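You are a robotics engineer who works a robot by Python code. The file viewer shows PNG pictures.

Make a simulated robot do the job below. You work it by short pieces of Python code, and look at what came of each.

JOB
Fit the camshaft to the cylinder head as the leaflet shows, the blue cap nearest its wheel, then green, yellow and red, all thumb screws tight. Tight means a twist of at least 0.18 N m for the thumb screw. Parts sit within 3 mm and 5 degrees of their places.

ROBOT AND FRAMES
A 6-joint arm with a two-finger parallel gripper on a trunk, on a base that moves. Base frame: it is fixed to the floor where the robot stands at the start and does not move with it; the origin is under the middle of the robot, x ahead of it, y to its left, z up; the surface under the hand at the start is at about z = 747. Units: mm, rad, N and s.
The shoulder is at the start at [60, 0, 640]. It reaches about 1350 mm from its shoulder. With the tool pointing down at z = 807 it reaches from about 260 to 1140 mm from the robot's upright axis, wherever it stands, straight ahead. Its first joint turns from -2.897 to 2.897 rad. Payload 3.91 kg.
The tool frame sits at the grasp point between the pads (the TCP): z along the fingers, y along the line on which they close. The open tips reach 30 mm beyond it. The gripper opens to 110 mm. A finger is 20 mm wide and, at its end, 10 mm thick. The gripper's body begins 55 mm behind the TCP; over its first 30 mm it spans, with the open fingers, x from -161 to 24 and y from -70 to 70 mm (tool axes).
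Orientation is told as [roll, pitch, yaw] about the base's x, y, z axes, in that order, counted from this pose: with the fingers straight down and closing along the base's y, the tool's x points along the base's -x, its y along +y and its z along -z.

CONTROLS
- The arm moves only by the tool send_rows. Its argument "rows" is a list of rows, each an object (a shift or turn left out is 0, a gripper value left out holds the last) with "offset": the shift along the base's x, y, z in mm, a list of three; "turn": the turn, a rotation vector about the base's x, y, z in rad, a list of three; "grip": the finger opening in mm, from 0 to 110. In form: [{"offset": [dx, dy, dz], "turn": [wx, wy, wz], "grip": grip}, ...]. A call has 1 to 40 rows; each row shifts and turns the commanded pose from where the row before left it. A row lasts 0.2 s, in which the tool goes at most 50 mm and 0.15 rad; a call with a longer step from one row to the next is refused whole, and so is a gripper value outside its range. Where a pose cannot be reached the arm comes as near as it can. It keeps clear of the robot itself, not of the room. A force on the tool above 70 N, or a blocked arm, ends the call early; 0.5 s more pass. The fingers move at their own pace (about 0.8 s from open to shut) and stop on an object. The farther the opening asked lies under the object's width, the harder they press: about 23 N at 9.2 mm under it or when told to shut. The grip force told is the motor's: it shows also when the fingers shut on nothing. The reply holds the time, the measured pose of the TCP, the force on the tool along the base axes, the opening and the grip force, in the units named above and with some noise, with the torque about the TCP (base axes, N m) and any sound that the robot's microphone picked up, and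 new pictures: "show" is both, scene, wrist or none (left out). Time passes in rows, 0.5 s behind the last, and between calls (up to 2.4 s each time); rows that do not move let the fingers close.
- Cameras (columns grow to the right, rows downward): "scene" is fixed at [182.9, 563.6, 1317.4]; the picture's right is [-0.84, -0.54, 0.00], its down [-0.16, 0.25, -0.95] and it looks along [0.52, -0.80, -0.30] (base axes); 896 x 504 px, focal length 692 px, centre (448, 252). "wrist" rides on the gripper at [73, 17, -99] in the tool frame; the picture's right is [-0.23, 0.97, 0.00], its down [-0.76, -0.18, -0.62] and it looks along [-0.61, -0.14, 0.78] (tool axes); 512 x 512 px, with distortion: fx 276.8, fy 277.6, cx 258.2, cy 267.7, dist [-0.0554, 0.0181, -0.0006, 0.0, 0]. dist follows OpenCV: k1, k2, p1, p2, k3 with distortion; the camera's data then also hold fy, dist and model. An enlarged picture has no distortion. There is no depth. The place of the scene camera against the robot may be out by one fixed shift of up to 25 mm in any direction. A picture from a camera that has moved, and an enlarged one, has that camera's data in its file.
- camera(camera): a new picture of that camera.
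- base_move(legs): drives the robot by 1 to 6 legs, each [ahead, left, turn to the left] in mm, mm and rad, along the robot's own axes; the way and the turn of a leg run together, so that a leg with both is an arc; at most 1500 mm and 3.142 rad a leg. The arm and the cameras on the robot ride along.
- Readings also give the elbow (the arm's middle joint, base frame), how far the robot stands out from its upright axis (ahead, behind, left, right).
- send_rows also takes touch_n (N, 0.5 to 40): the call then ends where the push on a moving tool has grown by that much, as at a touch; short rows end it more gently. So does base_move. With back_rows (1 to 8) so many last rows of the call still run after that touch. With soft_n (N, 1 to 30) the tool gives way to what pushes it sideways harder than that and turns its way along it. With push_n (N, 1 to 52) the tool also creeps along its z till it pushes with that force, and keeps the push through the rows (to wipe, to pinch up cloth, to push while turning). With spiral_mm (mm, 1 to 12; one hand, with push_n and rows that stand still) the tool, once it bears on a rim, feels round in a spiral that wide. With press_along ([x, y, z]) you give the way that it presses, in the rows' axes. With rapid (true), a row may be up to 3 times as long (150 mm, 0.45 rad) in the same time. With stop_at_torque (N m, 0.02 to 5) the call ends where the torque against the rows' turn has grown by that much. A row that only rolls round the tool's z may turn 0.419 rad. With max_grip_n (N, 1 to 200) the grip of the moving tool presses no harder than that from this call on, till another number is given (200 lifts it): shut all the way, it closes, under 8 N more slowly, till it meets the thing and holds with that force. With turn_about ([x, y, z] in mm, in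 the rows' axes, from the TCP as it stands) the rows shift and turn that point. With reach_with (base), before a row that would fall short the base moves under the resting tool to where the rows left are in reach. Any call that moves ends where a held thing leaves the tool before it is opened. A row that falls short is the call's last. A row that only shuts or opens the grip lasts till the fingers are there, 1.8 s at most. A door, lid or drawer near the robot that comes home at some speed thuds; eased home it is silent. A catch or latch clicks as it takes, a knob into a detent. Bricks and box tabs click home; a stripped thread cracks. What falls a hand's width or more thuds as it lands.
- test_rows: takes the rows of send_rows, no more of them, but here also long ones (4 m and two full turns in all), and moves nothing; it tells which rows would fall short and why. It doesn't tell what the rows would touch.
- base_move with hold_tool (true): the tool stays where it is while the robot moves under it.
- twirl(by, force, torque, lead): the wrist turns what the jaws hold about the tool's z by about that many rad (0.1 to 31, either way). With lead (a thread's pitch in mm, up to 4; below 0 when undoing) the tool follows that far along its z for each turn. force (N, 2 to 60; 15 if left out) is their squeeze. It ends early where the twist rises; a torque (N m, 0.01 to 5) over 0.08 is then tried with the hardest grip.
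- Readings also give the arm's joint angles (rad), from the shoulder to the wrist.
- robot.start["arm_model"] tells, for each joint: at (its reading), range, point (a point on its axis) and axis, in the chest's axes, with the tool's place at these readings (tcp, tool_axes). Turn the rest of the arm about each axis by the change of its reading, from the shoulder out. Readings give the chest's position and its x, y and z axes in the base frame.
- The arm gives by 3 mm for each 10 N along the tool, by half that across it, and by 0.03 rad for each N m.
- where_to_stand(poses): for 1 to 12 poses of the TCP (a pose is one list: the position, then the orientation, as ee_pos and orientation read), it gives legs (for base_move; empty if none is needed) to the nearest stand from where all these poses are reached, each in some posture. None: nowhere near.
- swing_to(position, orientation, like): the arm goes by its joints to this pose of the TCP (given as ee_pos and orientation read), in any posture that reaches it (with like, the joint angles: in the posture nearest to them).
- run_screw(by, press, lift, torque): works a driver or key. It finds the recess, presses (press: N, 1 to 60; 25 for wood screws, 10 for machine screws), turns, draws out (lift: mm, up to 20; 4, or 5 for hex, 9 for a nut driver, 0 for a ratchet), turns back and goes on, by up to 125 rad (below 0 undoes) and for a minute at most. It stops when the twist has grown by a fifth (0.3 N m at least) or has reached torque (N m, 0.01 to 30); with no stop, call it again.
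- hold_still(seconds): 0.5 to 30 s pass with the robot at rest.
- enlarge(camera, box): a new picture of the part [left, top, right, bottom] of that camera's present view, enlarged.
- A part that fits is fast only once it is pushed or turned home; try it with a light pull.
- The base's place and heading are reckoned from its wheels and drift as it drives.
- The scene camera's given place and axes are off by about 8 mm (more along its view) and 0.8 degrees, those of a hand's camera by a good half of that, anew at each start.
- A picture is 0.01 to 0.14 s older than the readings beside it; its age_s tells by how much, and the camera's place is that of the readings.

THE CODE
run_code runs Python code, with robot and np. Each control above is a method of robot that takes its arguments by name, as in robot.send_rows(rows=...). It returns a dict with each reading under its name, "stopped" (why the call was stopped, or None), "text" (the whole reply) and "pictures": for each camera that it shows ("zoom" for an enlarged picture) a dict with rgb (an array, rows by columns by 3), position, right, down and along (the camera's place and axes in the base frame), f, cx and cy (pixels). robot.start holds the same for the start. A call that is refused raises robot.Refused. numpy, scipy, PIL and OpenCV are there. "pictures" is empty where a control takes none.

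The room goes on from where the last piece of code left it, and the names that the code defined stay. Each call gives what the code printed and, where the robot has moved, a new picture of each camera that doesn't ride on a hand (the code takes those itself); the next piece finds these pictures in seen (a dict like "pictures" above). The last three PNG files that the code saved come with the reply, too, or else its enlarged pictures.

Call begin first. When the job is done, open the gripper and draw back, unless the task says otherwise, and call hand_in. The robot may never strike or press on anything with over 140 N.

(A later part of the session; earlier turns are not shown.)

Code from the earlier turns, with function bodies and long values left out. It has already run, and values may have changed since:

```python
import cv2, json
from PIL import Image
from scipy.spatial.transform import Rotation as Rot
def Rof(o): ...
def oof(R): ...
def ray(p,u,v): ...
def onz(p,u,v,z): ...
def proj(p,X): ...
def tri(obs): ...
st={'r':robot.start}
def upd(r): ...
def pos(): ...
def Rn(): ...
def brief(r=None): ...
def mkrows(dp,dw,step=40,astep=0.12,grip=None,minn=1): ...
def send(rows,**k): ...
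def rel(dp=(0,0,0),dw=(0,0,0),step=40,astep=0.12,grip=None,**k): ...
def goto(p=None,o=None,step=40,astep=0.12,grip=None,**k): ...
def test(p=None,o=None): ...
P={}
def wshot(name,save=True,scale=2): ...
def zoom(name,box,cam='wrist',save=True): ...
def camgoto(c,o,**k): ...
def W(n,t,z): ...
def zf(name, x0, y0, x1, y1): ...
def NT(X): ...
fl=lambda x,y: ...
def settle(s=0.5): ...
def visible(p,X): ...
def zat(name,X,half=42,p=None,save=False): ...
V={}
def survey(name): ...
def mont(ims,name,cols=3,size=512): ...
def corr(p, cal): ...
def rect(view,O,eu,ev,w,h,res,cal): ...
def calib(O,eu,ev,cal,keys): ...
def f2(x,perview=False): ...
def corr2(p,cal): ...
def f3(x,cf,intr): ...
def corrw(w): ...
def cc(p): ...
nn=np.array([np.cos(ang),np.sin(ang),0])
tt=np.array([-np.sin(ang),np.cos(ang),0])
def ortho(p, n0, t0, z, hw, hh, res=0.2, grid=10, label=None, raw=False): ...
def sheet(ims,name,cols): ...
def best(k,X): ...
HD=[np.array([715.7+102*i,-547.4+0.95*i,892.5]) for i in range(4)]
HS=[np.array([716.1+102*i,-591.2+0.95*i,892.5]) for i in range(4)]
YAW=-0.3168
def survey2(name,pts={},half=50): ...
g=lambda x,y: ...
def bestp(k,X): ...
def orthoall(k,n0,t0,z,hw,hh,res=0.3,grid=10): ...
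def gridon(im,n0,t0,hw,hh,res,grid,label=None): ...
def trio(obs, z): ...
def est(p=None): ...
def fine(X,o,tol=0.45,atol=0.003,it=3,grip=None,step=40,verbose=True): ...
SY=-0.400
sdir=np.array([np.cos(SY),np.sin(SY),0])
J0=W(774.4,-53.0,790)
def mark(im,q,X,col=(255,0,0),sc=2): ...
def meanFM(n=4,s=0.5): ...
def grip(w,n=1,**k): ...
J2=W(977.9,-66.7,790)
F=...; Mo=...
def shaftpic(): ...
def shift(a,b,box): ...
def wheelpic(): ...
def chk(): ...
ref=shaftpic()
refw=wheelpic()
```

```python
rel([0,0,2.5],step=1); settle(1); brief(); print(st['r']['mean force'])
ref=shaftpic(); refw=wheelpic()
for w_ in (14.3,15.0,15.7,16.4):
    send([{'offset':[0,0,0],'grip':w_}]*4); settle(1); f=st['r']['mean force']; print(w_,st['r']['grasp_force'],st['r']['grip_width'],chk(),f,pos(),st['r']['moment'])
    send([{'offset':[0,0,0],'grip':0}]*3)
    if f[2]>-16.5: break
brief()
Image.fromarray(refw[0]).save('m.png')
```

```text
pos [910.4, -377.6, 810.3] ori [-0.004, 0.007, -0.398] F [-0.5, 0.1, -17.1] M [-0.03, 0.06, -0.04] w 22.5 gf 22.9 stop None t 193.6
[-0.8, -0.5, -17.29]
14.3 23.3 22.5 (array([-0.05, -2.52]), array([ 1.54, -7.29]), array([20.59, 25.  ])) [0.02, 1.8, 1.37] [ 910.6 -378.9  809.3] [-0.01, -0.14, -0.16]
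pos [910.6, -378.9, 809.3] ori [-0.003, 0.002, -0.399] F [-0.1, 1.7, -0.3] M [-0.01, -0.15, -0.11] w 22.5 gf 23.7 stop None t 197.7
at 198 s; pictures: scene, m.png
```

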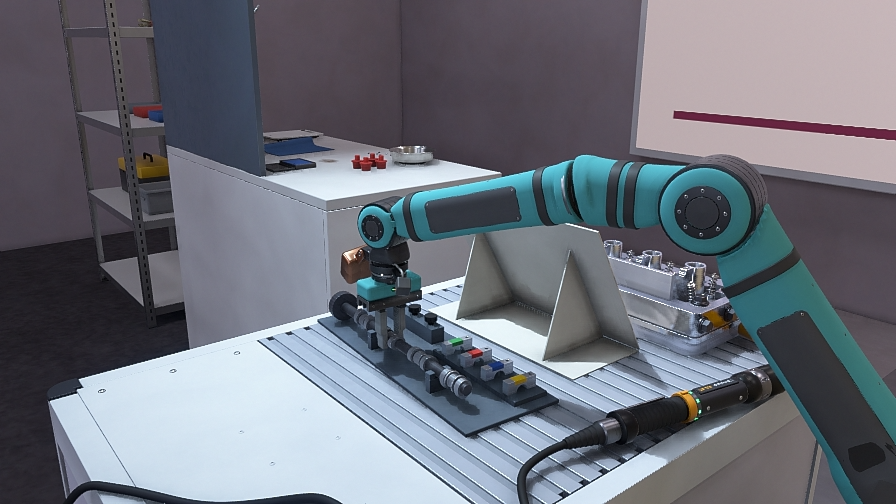

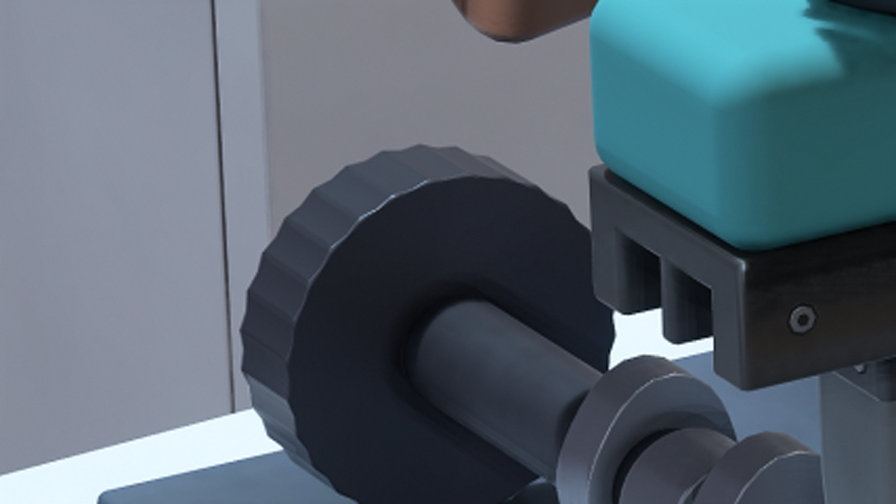

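```python
grip(26.5,2); rel(-sdir*2.5); 
fine(J2+sdir*2+[0,0,24.8],[0,0,SY],it=3)
for i in range(8):
    rel(sdir*1.0); F,Mo=meanFM(2); T,Re=est(); print(NT(T),NT(F),NT(Mo))
    if F@sdir<-4.5: break
grip(0,2); F,Mo=meanFM(2); Tg,Rg=est(); print('closed',NT(Tg),NT(F),NT(Mo),st['r']['grip_width'],oof(Rg))
ref=shaftpic(); refw=wheelpic(); ref0=(ref,refw); wshot('g7',save=False)
for i in range(4):
    rel([0,0,2.5],step=1.5); F,Mo=meanFM(2); print('lift',NT(pos()),st['r']['orientation'],NT(F),NT(Mo),st['r']['grip_width'],chk()[0])
s=shaftpic()
sheet([ref[0],ref[1],s[0],s[1]],'m',2)
zoom('z',[310,260,490,420],cam='scene')
```

```text
fine it 3 at [980.151 -66.074 815.698] err [0.256 0.773 0.898] rot err [-3.637 -6.61   1.869] F [-0.16, -0.51, -0.04] M [0.0, -0.04, 0.01]
[981.148 -66.998 815.386] [0.118 0.088 0.05 ] [ 0.014 -0.027  0.005]
[982.882 -66.622 815.112] [ 0.09   0.046 -0.24 ] [-0.025 -0.019 -0.005]
[982.882 -66.622 815.118] [-0.311 -0.158  0.04 ] [0.005 0.002 0.   ]
[983.859 -66.21  815.103] [-4.679  0.132  0.31 ] [0.007 0.103 0.055]
closed [984.217 -65.947 814.801] [-4.847  2.155  0.995] [ 0.074  0.03  -0.01 ] 22.8 [-0.004 -0.001 -0.402]
lift [984.474 -65.914 815.5  ] [-0.002, 0.0, -0.402] [-2.538  1.416 -3.225] [0.064 0.09  0.105] 22.8 [-0.02 -0.15]
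lift [984.379 -65.946 815.5  ] [-0.002, 0.0, -0.402] [ -1.312   1.741 -10.12 ] [0.083 0.113 0.05 ] 22.8 [ 0.01 -0.13]
lift [984.254 -66.2   818.2  ] [-0.004, 0.002, -0.402] [ -0.111  -0.217 -17.66 ] [ 0.006  0.044 -0.01 ] 22.8 [0.21 0.74]
lift [984.416 -66.99  818.5  ] [-0.004, 0.002, -0.402] [ -0.109  -0.116 -17.44 ] [-0.013  0.085 -0.005] 22.8 [0.17 0.69]
at 218 s; pictures: scene, m.png, z.png
```

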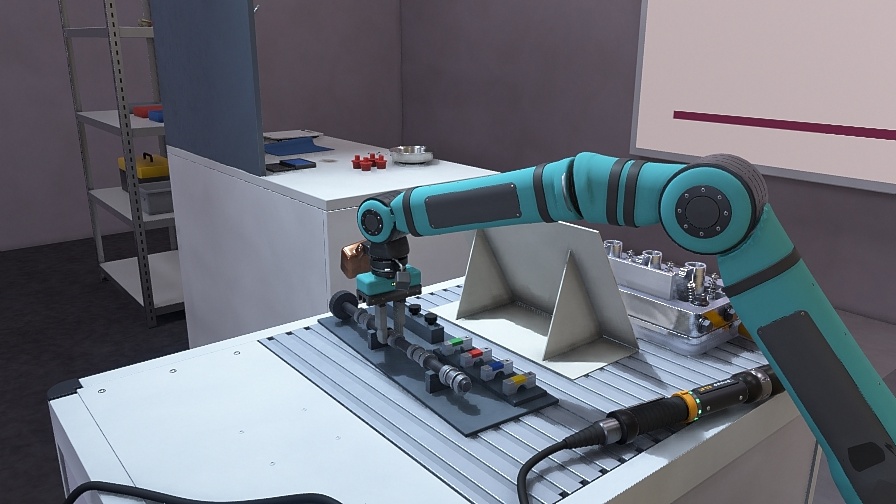

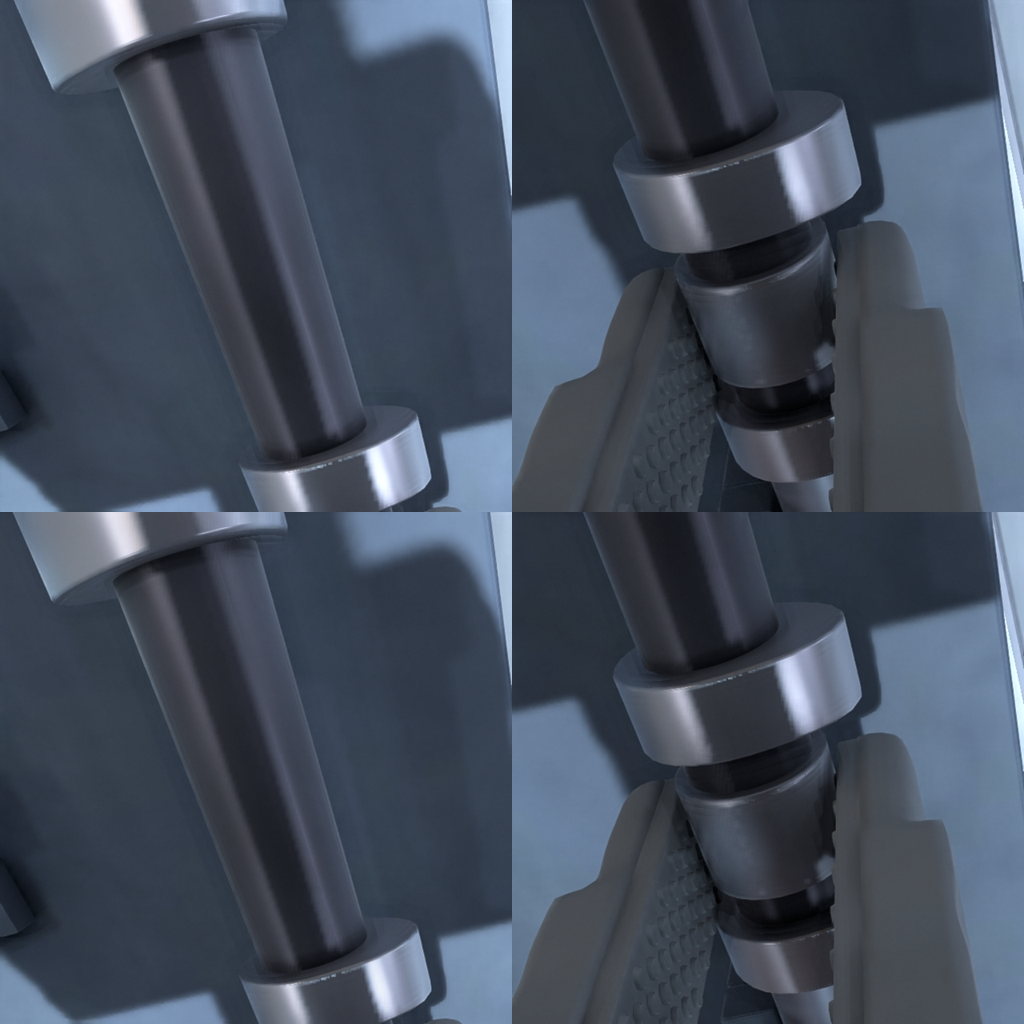

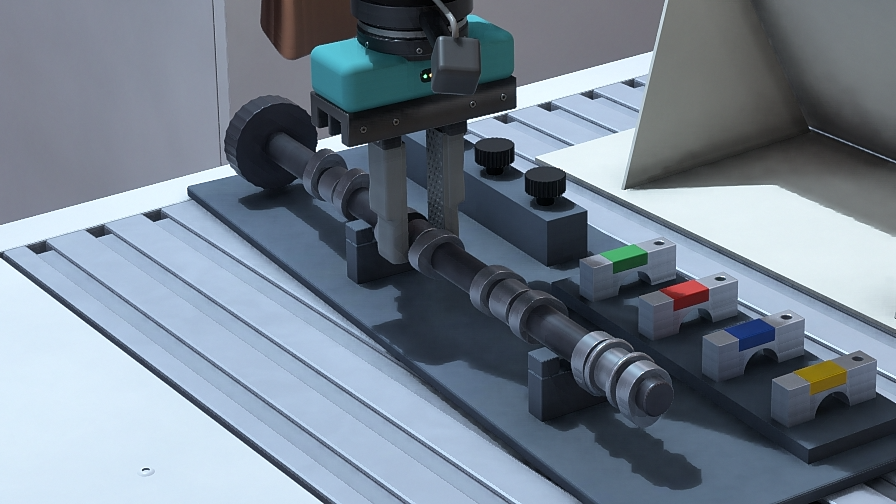

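```python
rel([0,0,3],step=1.5); settle(1); brief()
ref=shaftpic(); refw=wheelpic()
z0={'offset':[0,0,0]}
for a in (8,16):
    send([{'offset':[0,0,a]},z0,z0,{'offset':[0,0,-a]},z0,z0]*2); settle(1); s=shaftpic()
    print(a,shift(ref[1],s[1],(100,90,350,260)),shift(ref[0],s[0],(50,26,280,110)),st['r']['mean force'],st['r']['moment'],pos(),st['r']['orientation'])
zoom('z',[310,260,490,420],cam='scene')
# reach test for the carry
Hs=[(a+b)/2 for a,b in zip(HD,HS)]
T=pos(); up=np.array([T[0],T[1],1085]); tgt=W(Hs[2][0]+5,Hs[2][1],1085)
print(robot.test_rows(rows=[{'offset':(up-T).tolist()},{'offset':(tgt-up).tolist(),'turn':[0,0,YAW-SY]},{'offset':[0,0,-165]}])['text'])
```

```text
pos [911.7, -378.3, 822.0] ori [-0.004, 0.002, -0.402] F [0.2, -1.2, -17.3] M [-0.02, 0.02, 0.0] w 22.8 gf 23.1 stop None t 219.8
8 [0.08 0.02] [ 0.01 -0.01] [-0.04, -0.17, -17.31] [0.02, 0.06, 0.0] [ 911.6 -380.3  826.9] [-0.004, 0.002, -0.402]
16 [0.18 0.21] [0.   0.15] [0.04, -0.02, -17.45] [0.04, 0.1, 0.0] [ 911.9 -378.7  827.8] [-0.005, 0.0, -0.403]
every row is in reach
at 227 s; pictures: scene, z.png
```

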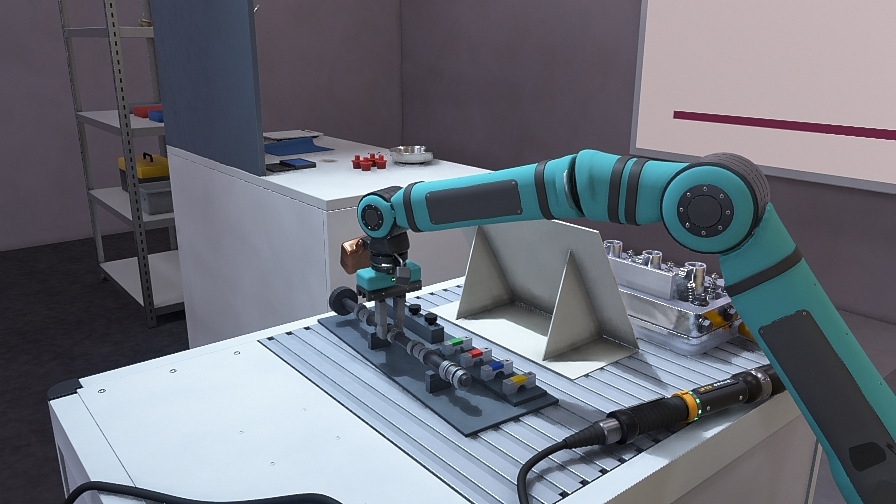

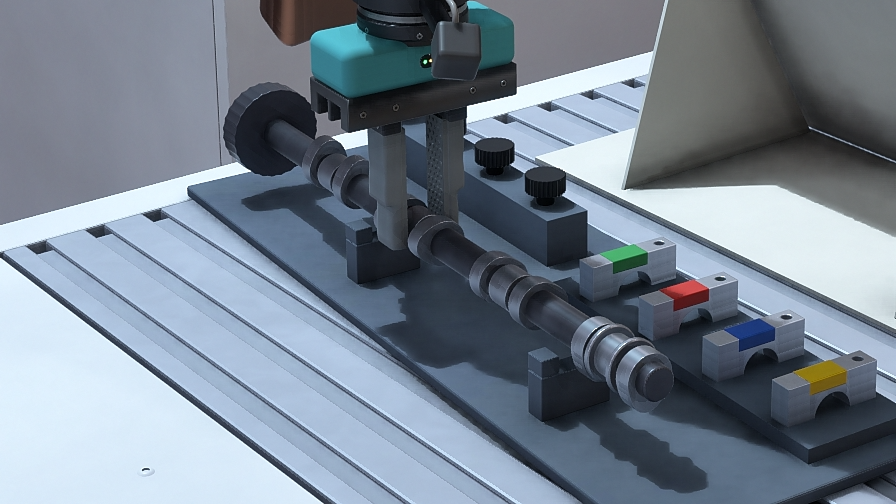

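```python
def bigshift(a,b,box):
    x0,y0,x1,y1=box
    A=cv2.cvtColor(a,cv2.COLOR_RGB2GRAY);B=cv2.cvtColor(b,cv2.COLOR_RGB2GRAY)
    m=cv2.matchTemplate(B,A[y0:y1,x0:x1],cv2.TM_CCOEFF_NORMED); j,i=np.unravel_index(m.argmax(),m.shape); return np.array([i-x0,j-y0]),m.max()
wa=zoom('_wa',[325,280,365,320],cam='scene',save=False); wb=zoom('_wb',[440,365,480,405],cam='scene',save=False)
T,Re=est(); print('hand moved',T-Tg,Rot.from_matrix(Re@Rg.T).as_rotvec()@np.c_[nn,tt,[0,0,1]]*1000)
for im0,p,box,X in((ref0[1][0],wa,(270,200,480,400),J0+sdir*400),(ref0[1][1],wb,(470,220,600,370),J0-sdir*34)):
    d,sc=bigshift(im0,p['rgb'],box)
    Jm=np.array([proj(p,X+e)[0]-proj(p,X)[0] for e in(tt,np.array([0,0,1.]))]).T
    along=(T-Tg)@nn*(proj(p,X+nn)[0]-proj(p,X)[0])
    print(d,sc,'t,z shift',np.linalg.solve(Jm,d-along))
def smooth(dp,dw=(0,0,0),n=40,**k):
    s=(1-np.cos(np.pi*np.arange(n+1)/n))/2; d=np.diff(s)
    return send([{'offset':(np.array(dp)*x).tolist(),'turn':(np.array(dw)*x).tolist()} for x in d],**k)
def slipchk():
    s=shaftpic(); return shift(ref[1],s[1],(100,90,350,260)),shift(ref[0],s[0],(50,26,280,110))
smooth([0,0,50],n=14); settle(); brief(); print(slipchk())
smooth(W(-55,0,1090-pos()[2]),n=40); settle(); brief(); print(slipchk(),st['r']['joint angles'])
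Image.fromarray(shaftpic()[1]).save('m.png')
```

```text
hand moved [ 0.089 -1.115 12.587] [-1.65  -1.703 -0.169]
[  0 -59] 0.9866547 t,z shift [-0.765 10.114]
[  -1 -103] 0.92306644 t,z shift [-0.021 14.256]
pos [911.5, -379.3, 877.6] ori [-0.005, 0.0, -0.403] F [0.1, 0.2, -17.4] M [-0.01, 0.04, 0.01] w 22.8 gf 22.9 stop None t 230.6
(array([0.88, 0.24]), array([0.16, 0.18]))
pos [859.9, -361.1, 1090.0] ori [-0.005, 0.0, -0.403] F [0.4, 0.2, -17.3] M [0.0, 0.05, 0.03] w 22.8 gf 23.2 stop None t 239.4
(array([1.37, 0.09]), array([-0.13,  0.1 ])) [-0.031, 0.475, 0.0, 0.894, -0.005, 1.766, 0.429]
at 239 s; pictures: scene, m.png
```

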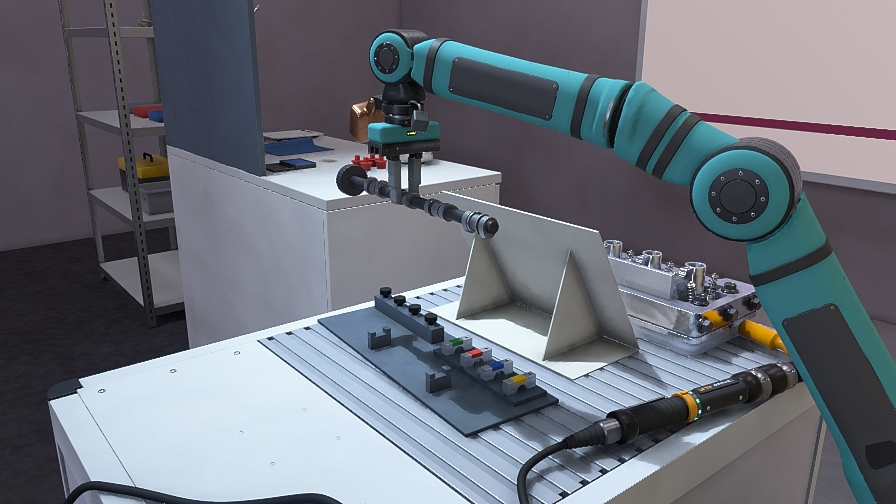

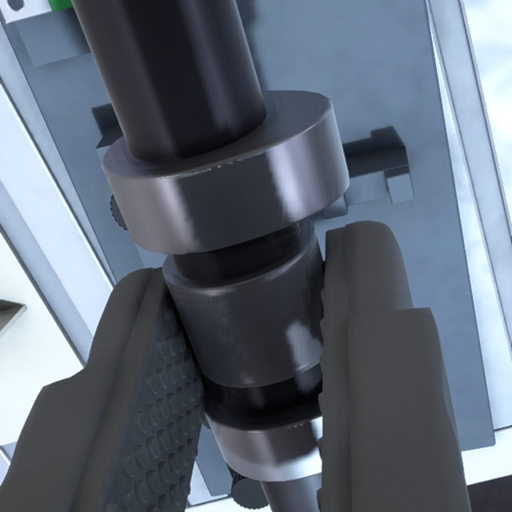

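```python
T=pos(); tgt=W(Hs[2][0]+5.5,Hs[2][1],1090)
smooth(tgt-T,[0,0,YAW-SY],n=40); settle(); brief(); print(slipchk())
smooth([0,0,892.5+25+40-pos()[2]],-0.011*tt,n=26); settle(); brief(); print(slipchk())
p=wshot('p0',save=False)
za=zoom('p0a',[90,0,290,200],save=False); zb=zoom('p0b',[150,130,310,290],save=False)
sheet([p['rgb'],za['rgb'],zb['rgb']],'m',3)
zoom('z',[560,180,740,310],cam='scene')
```

```text
pos [692.2, -834.2, 1089.7] ori [-0.002, 0.001, -0.319] F [-0.5, -0.3, -17.1] M [0.0, 0.04, 0.0] w 22.8 gf 23.0 stop None t 248.8
(array([9.7 , 0.21]), array([ 25.  , -12.24]))
pos [692.8, -835.4, 957.1] ori [-0.001, -0.008, -0.318] F [-0.2, 0.1, -17.4] M [-0.01, 0.07, 0.0] w 22.8 gf 22.9 stop None t 254.9
(array([10.96,  0.53]), array([ 25.  , -10.56]))
at 255 s; pictures: scene, m.png, z.png
```

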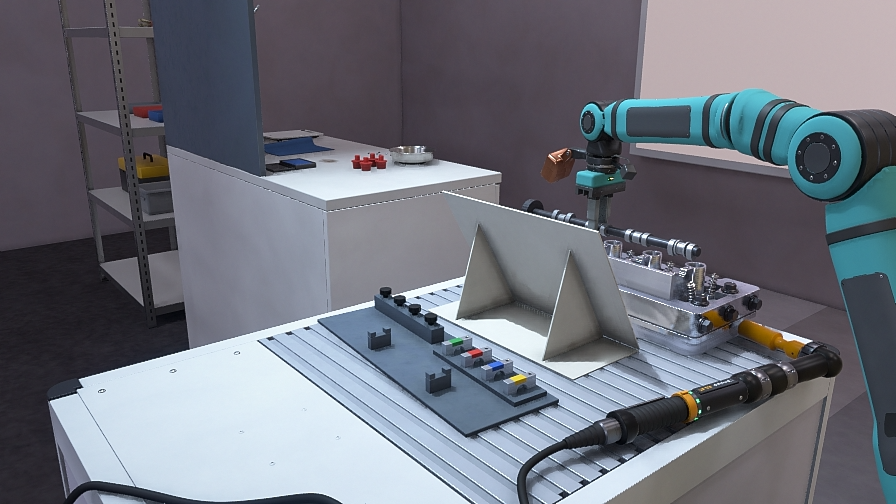

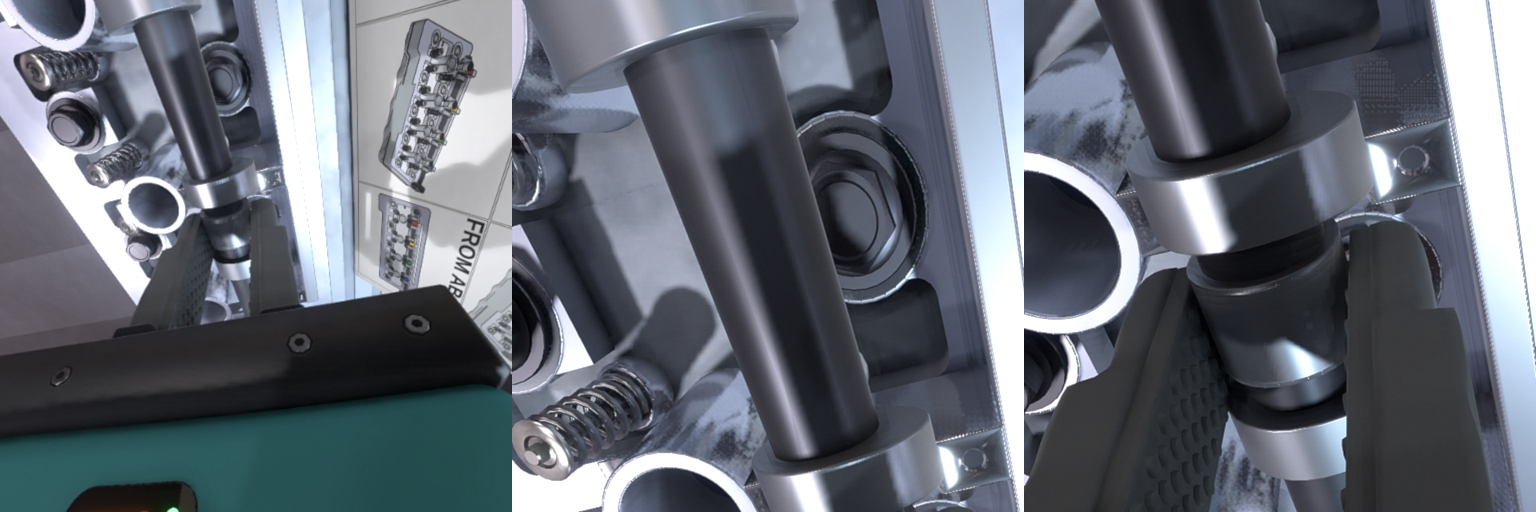

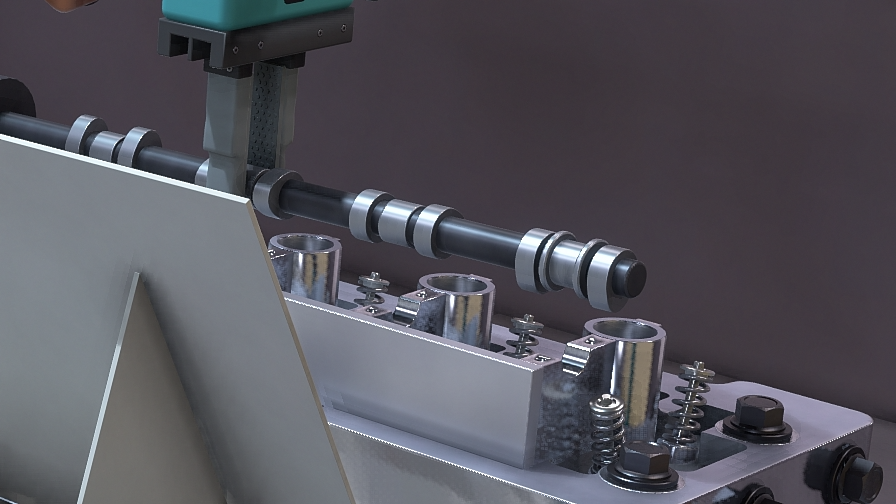

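```python
def survey3(name,boxes):
    p=wshot(name,save=False); V[name]={'raw':p,'tiles':[zoom('_t',b,save=False) for b in boxes],'holes':{}}
    return p
BX=[[90,0,290,200],[150,130,310,290],[90,0,210,120],[170,140,280,250]]
p=survey3('p1',BX); T,Re=est(p); print(NT(T),oof(Re))
zs=T[2]-24.8
sheet([orthoall('p1',880,-567,zs,65,30,res=0.1,grid=5),orthoall('p1',880,-567,892.5,65,30,res=0.1,grid=5)],'m',1)
```

```text
[ 923.72  -569.641  956.833] [-0.002 -0.009 -0.319]
at 255 s; pictures: m.png
```

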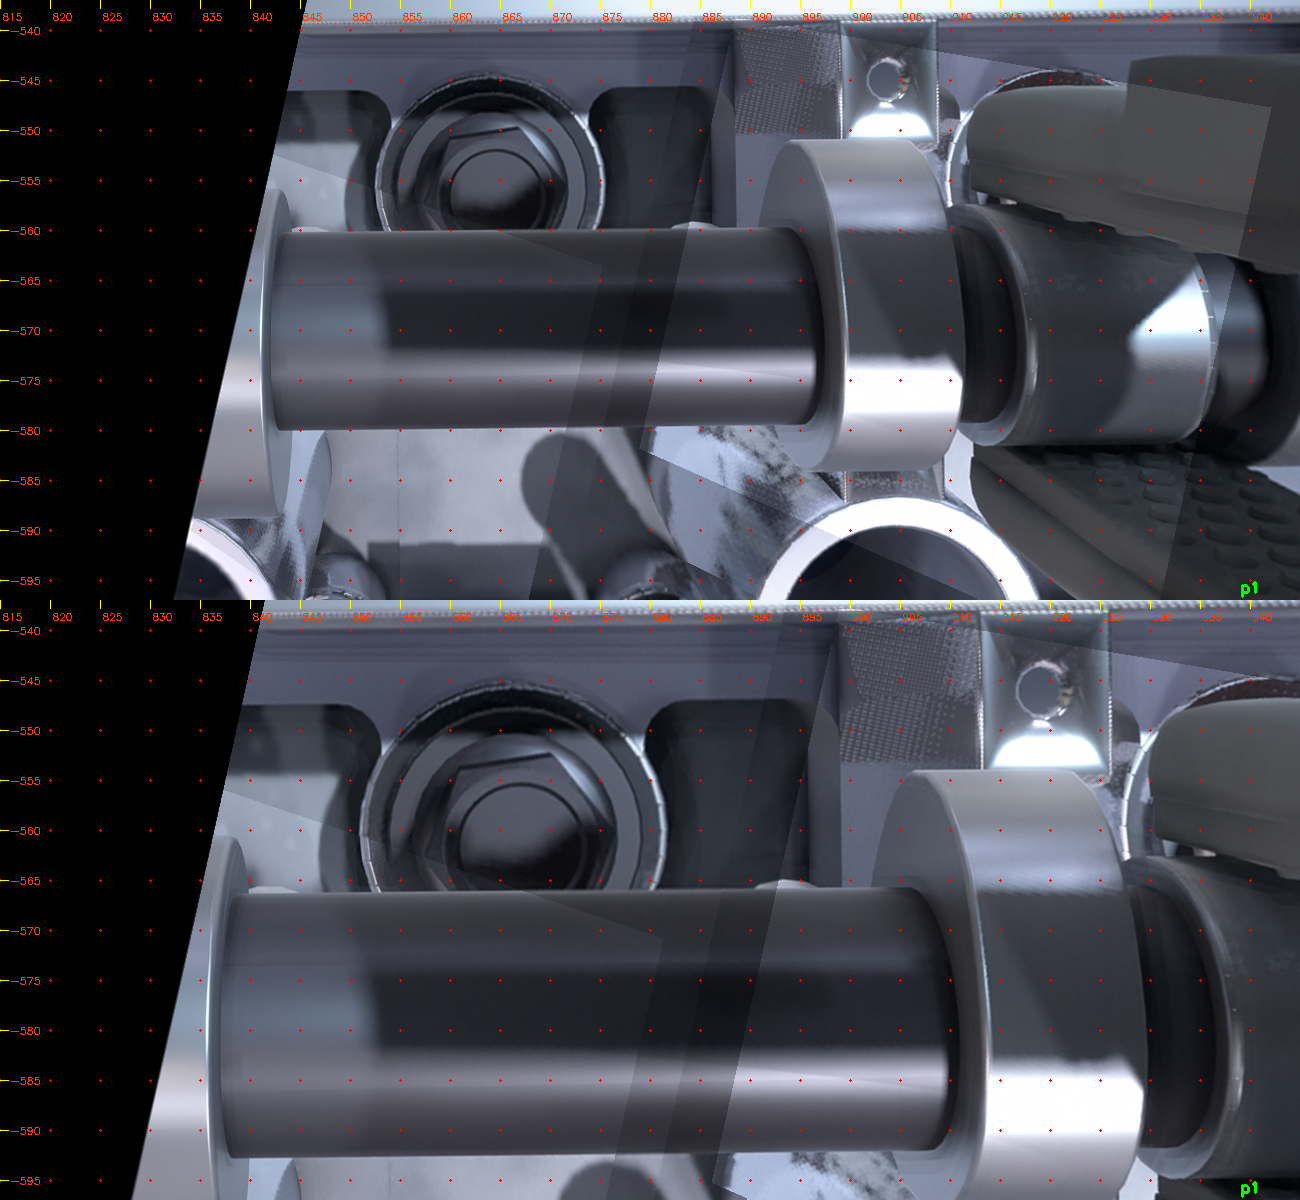

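```python
smooth(W(0.3,1.5,-26),n=12); settle(1); brief()
p=survey3('p2',BX); T,Re=est(p); print(NT(T),oof(Re),NT(cc(p)['position']))
zs=T[2]-24.8
sheet([orthoall('p2',880,-567,zs,65,30,res=0.1,grid=5),orthoall('p2',880,-567,892.5,65,30,res=0.1,grid=5)],'m',1)
zoom('z',[640,235,720,295],cam='scene')
```

```text
pos [693.7, -833.2, 931.6] ori [-0.001, -0.008, -0.318] F [0.3, 0.0, -17.0] M [0.02, 0.06, 0.02] w 22.8 gf 22.9 stop None t 258.7
[ 923.596 -567.479  931.581] [-0.002 -0.01  -0.318] [ 856.932 -539.698 1024.985]
at 259 s; pictures: scene, m.png, z.png
```

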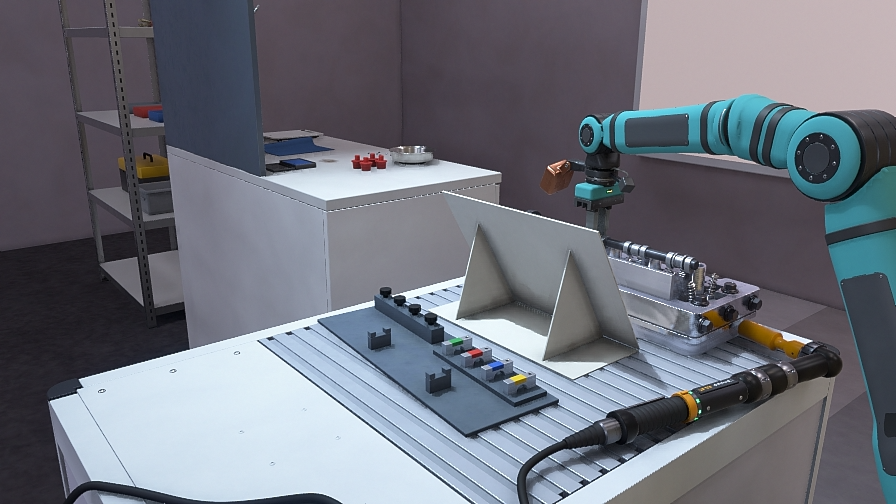

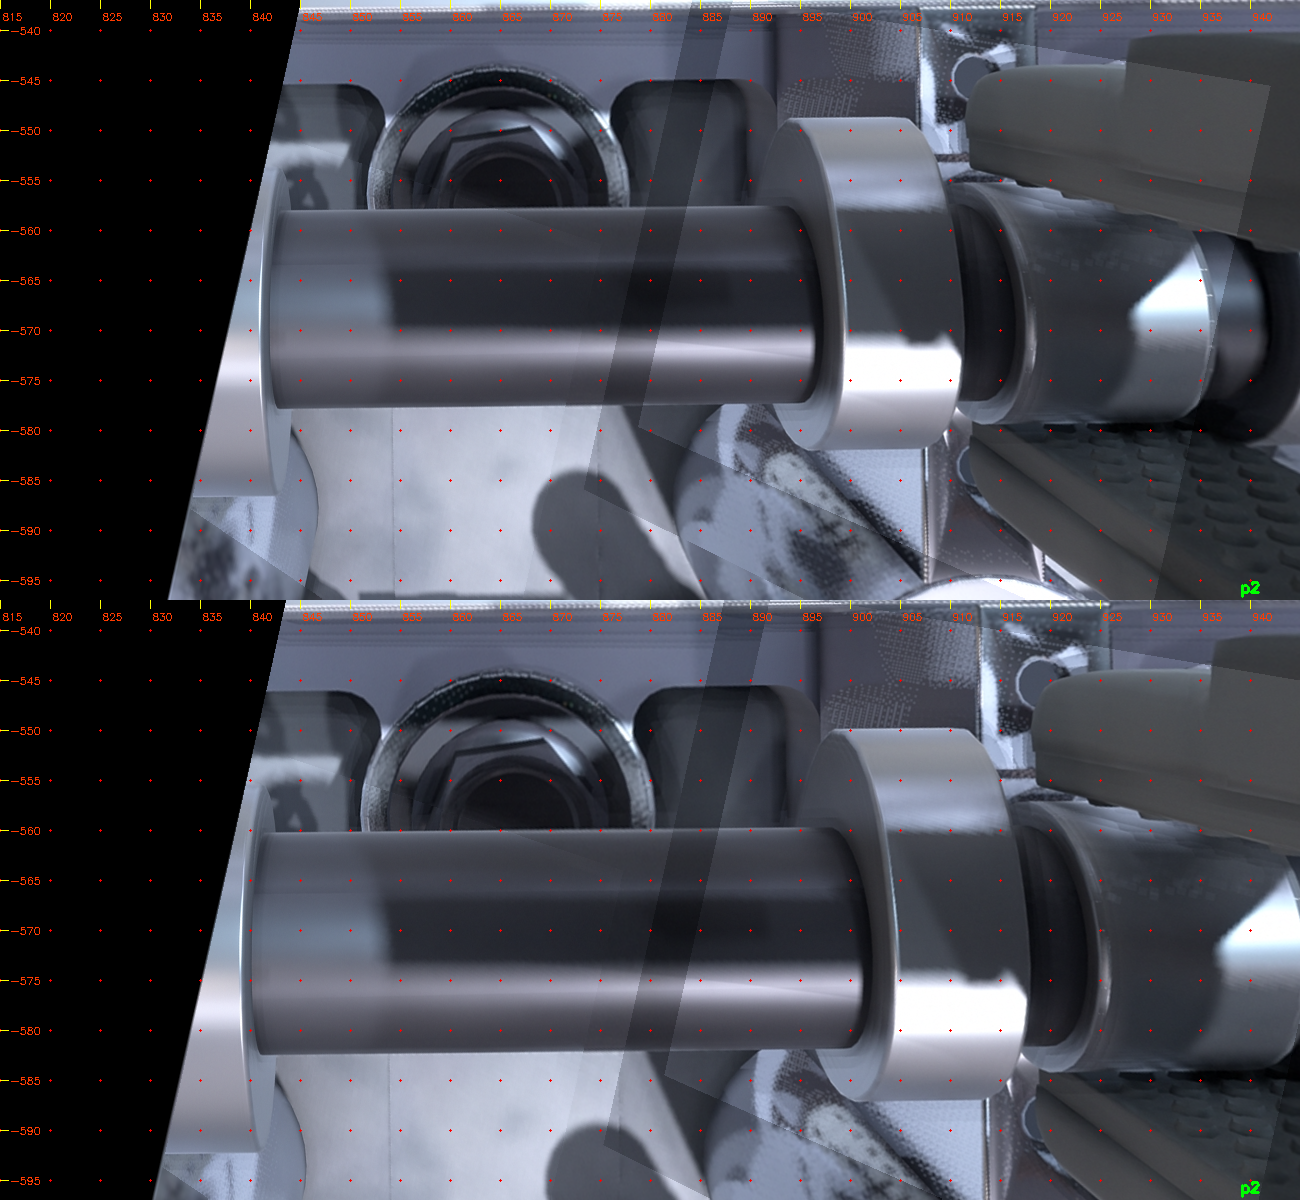

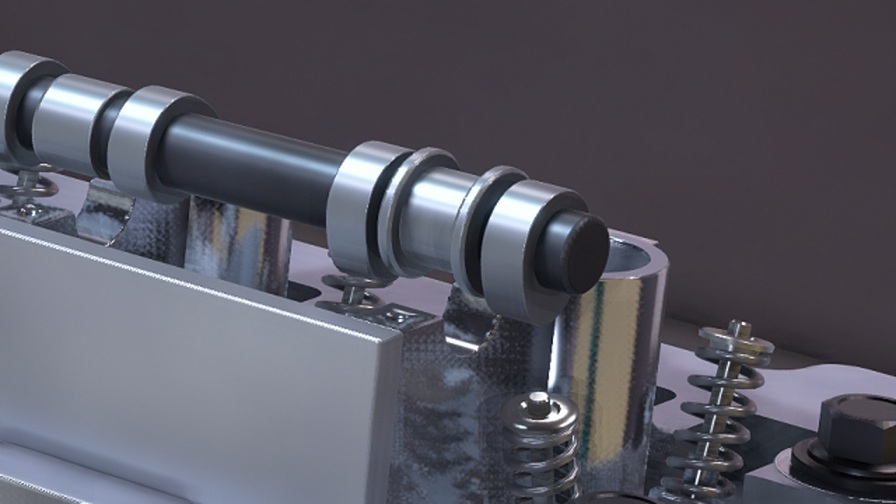

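```python
hd=np.array([np.cos(YAW),np.sin(YAW),0]); hl=np.array([-np.sin(YAW),np.cos(YAW),0]); ez=np.array([0,0,1.])
HW=[W(*h) for h in Hs]
def circ(C,r,a,b,n=60): 
    th=np.linspace(0,2*np.pi,n); return C+r*(np.cos(th)[:,None]*a+np.sin(th)[:,None]*b)
def poly(im,uv,col,sc=1,off=(0,0)):
    cv2.polylines(im,[np.round(((uv+off)+.5)*sc*16-8).astype(np.int32)],False,col,1,cv2.LINE_AA,4)
def scene_overlay(zs,off=None,box=[660,245,710,285],name='m'):
    p=zoom('zs',box,cam='scene',save=False); im=cv2.resize(p['rgb'],None,fx=1.5,fy=1.5,interpolation=cv2.INTER_CUBIC)
    print(proj(p,W(*HD[0])),p['f'],p['cx'],p['cy'])
    if off is not None:
        C=HW[0]
        poly(im,proj(p,circ(W(*HD[0]),2.7,hd,hl)),(0,255,0),1.5,off)
        poly(im,proj(p,[C+hd*a+hl*b for a,b in((-6.6,29.5),(6.6,29.5),(6.6,12.6),(-6.6,12.6),(-6.6,29.5))]),(0,255,0),1.5,off)
        poly(im,proj(p,circ(C-hd*6.6,12.6,hl,ez)),(0,255,0),1.5,off)
        for s_,r in((-11.7,14.5),(7.9,14.5),(-34.5,9)):
            poly(im,proj(p,circ(C+hd*s_+ez*(zs-892.5),r,hl,ez)),(255,0,0),1.5,off)
    Image.fromarray(im).save(name+'.png'); return p
pz=scene_overlay(zs)
```

```text
[[324.985 236.488]] 8723.8 -2538.2 88.2
at 259 s; pictures: m.png
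```

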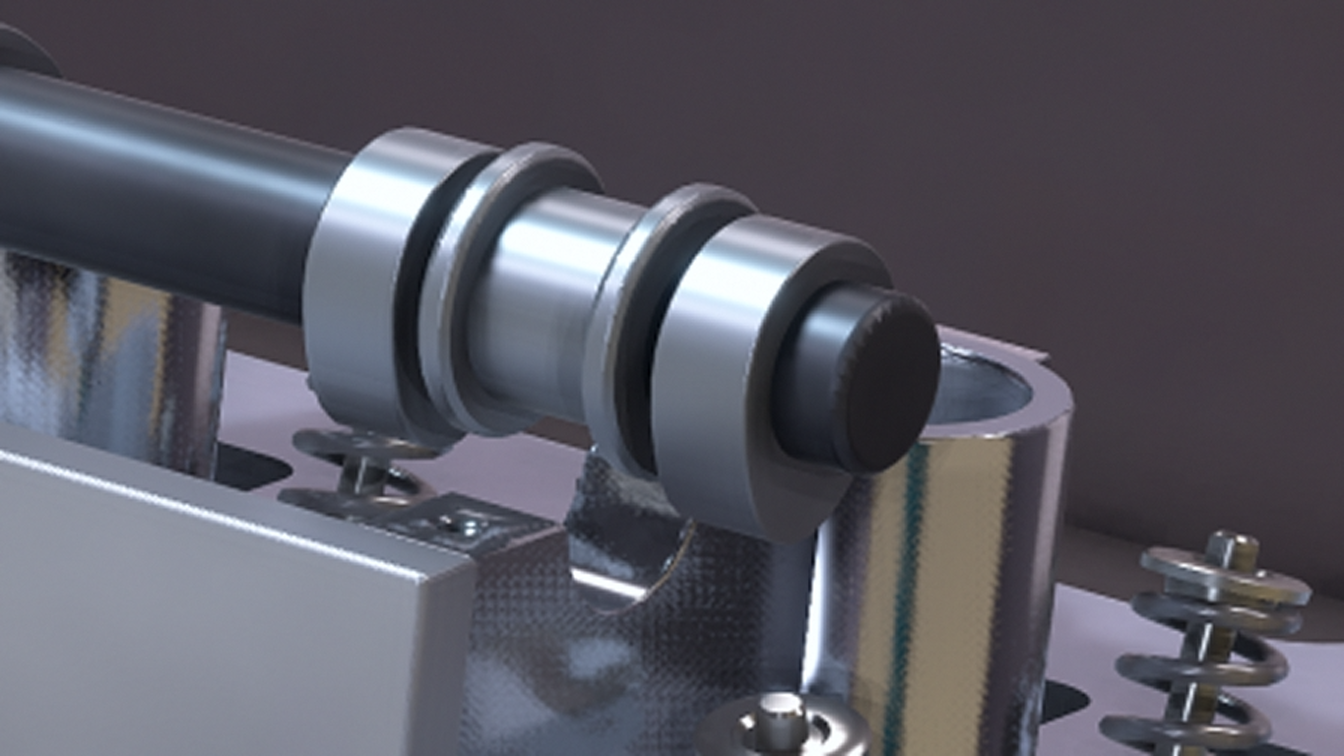

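```python
OFF=np.array([461/1.5-324.985,525/1.5-236.488])
pz=scene_overlay(zs,OFF)
print([(proj(pz,HW[0]+e)[0]-proj(pz,HW[0])[0])*1.5 for e in(hd,hl,ez)])
```

```text
[[324.985 236.488]] 8723.8 -2538.2 88.2
[array([-8.481, -2.341]), array([-5.529,  1.902]), array([ 0.976, -9.158])]
at 259 s; pictures: m.png
```

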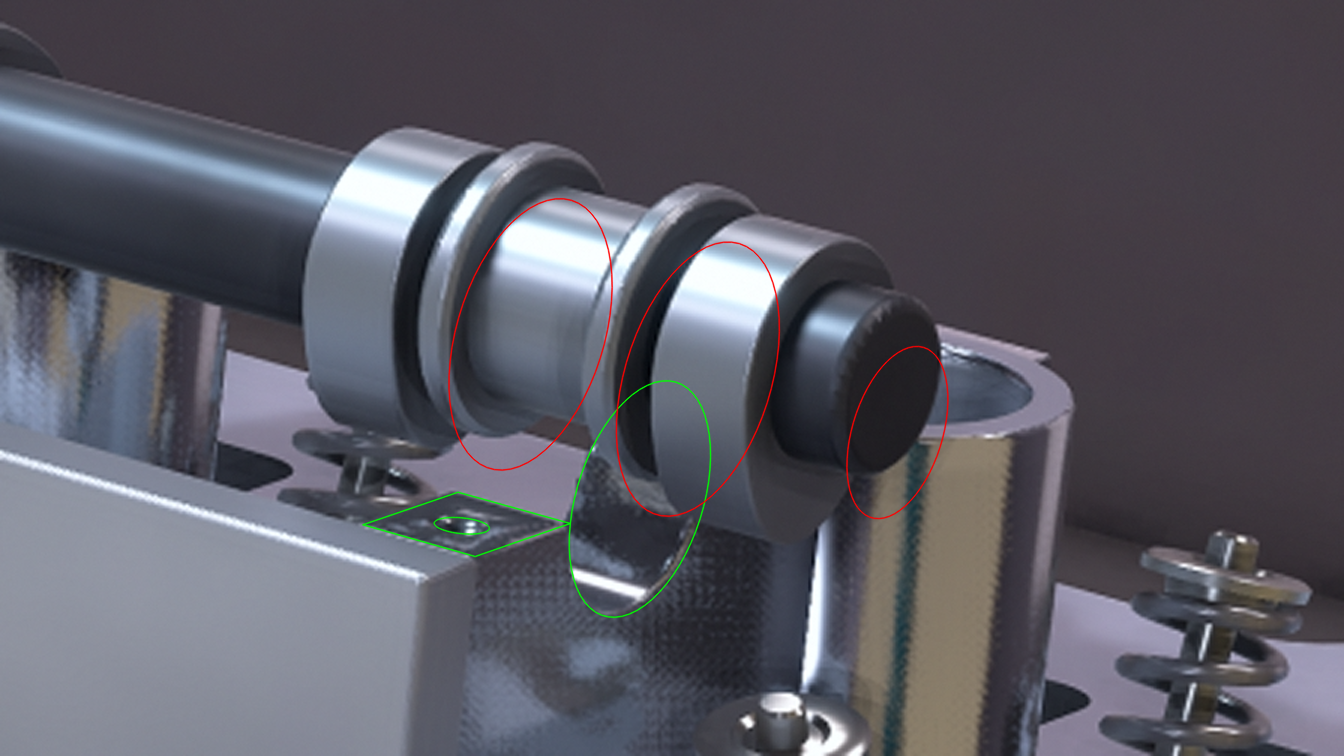

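```python
def scene_overlay2(dz0,tilt,dn=0,box=[595,232,705,294],name='m'):
    p=zoom('zs',box,cam='scene',save=False); im=cv2.resize(p['rgb'],None,fx=1.7,fy=1.7,interpolation=cv2.INTER_CUBIC)
    off=OFF*p['f']/8723.8
    for i in range(3):
        C=HW[i]
        poly(im,proj(p,circ(W(*HD[i]),2.7,hd,hl)),(0,255,0),1.7,off)
        poly(im,proj(p,circ(C-hl*55+ez*1,19.5,hd,hl)),(0,255,0),1.7,off)
    poly(im,proj(p,[HW[0]+hl*39.5-hd*6.6+ez*0.5,HW[3]+hl*39.5+ez*0.5]),(0,255,0),1.7,off)
    for s_,r in((-11.7,14.5),(7.9,14.5),(-34.5,9),(102-8.8,11.75),(102-26.5,9.65),(102-26.5,14.2),(204-26.5,9.65)):
        poly(im,proj(p,circ(HW[0]+hd*(s_+dn)+ez*(dz0-tilt*s_),r,hl,ez)),(255,0,0),1.7,off)
    Image.fromarray(im).save(name+'.png'); return p
scene_overlay2(19.3,0,1.2)
p=zoom('z',[515,190,615,246],cam='scene')
```

```text
at 259 s; pictures: m.png, z.png
```

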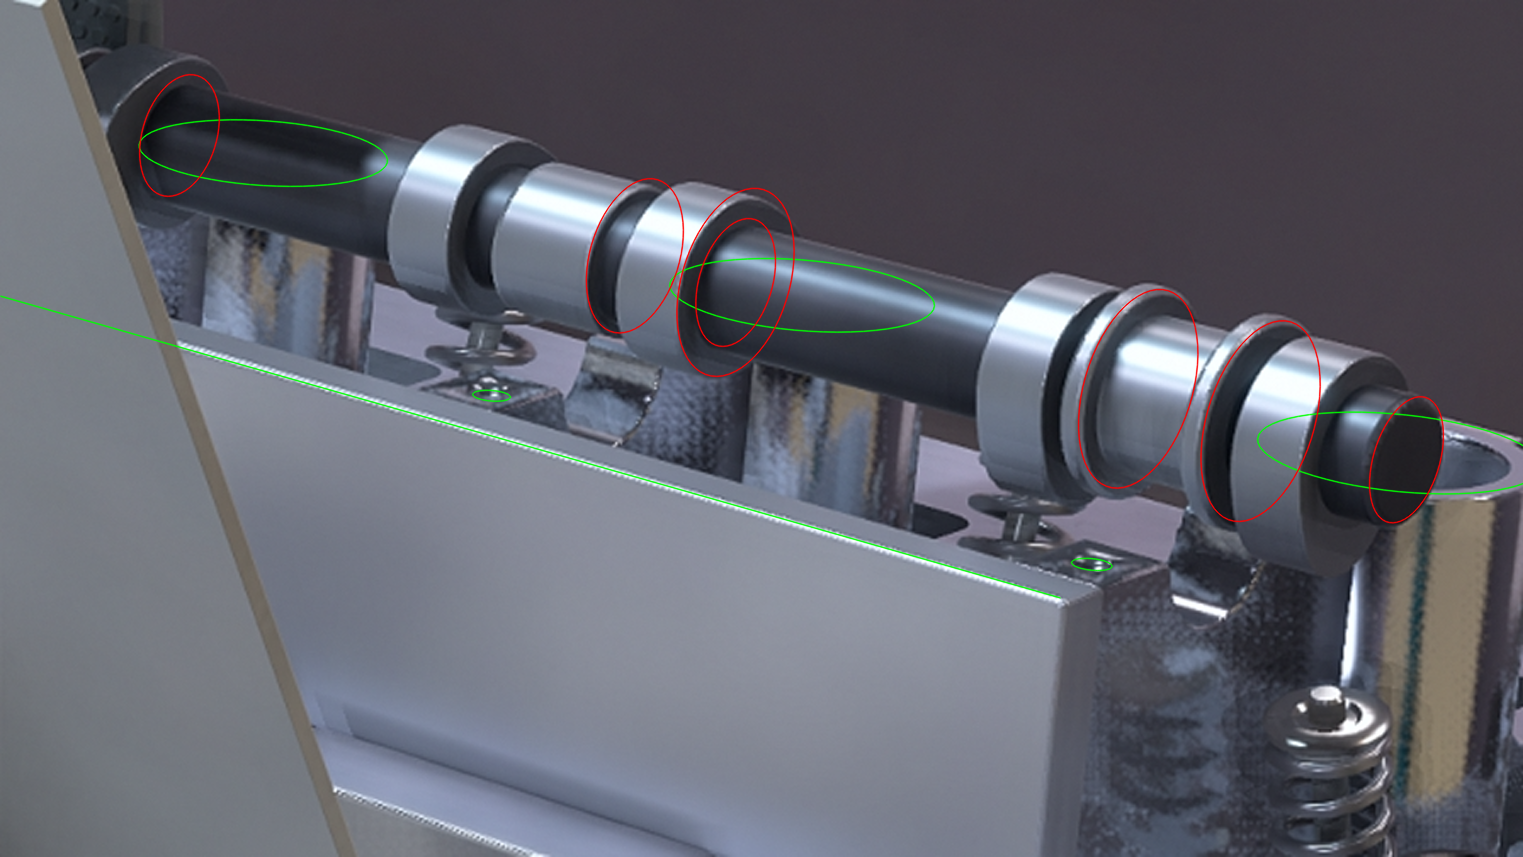

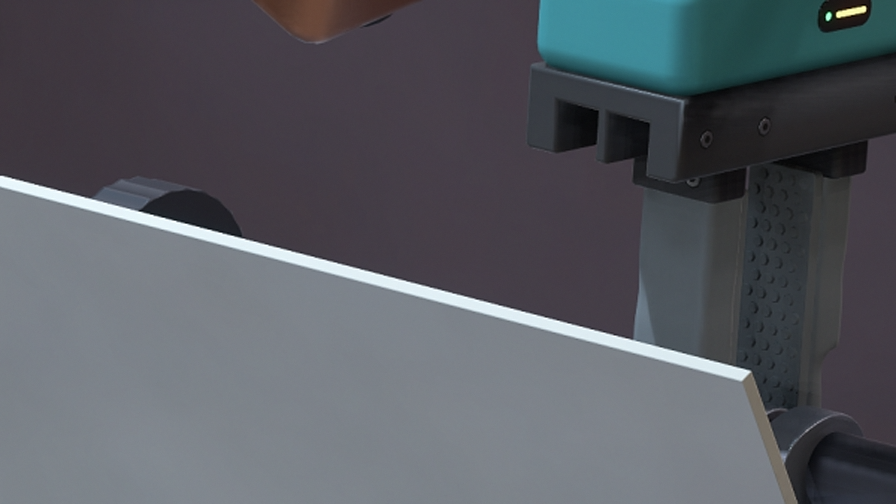

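```python
smooth(W(-1.3,0,-5),-0.015*tt,n=6); settle(1); brief()
T,Re=est(); print(NT(T),oof(Re))
scene_overlay2(T[2]-931.58+16.6,0,0)
```

```text
pos [692.5, -832.7, 926.9] ori [-0.006, -0.025, -0.319] F [0.1, -0.2, -17.5] M [0.0, 0.07, 0.02] w 22.8 gf 23.4 stop None t 261.0
[ 921.859 -566.693  926.801] [-0.006 -0.024 -0.319]
at 261 s; pictures: scene, m.png
```

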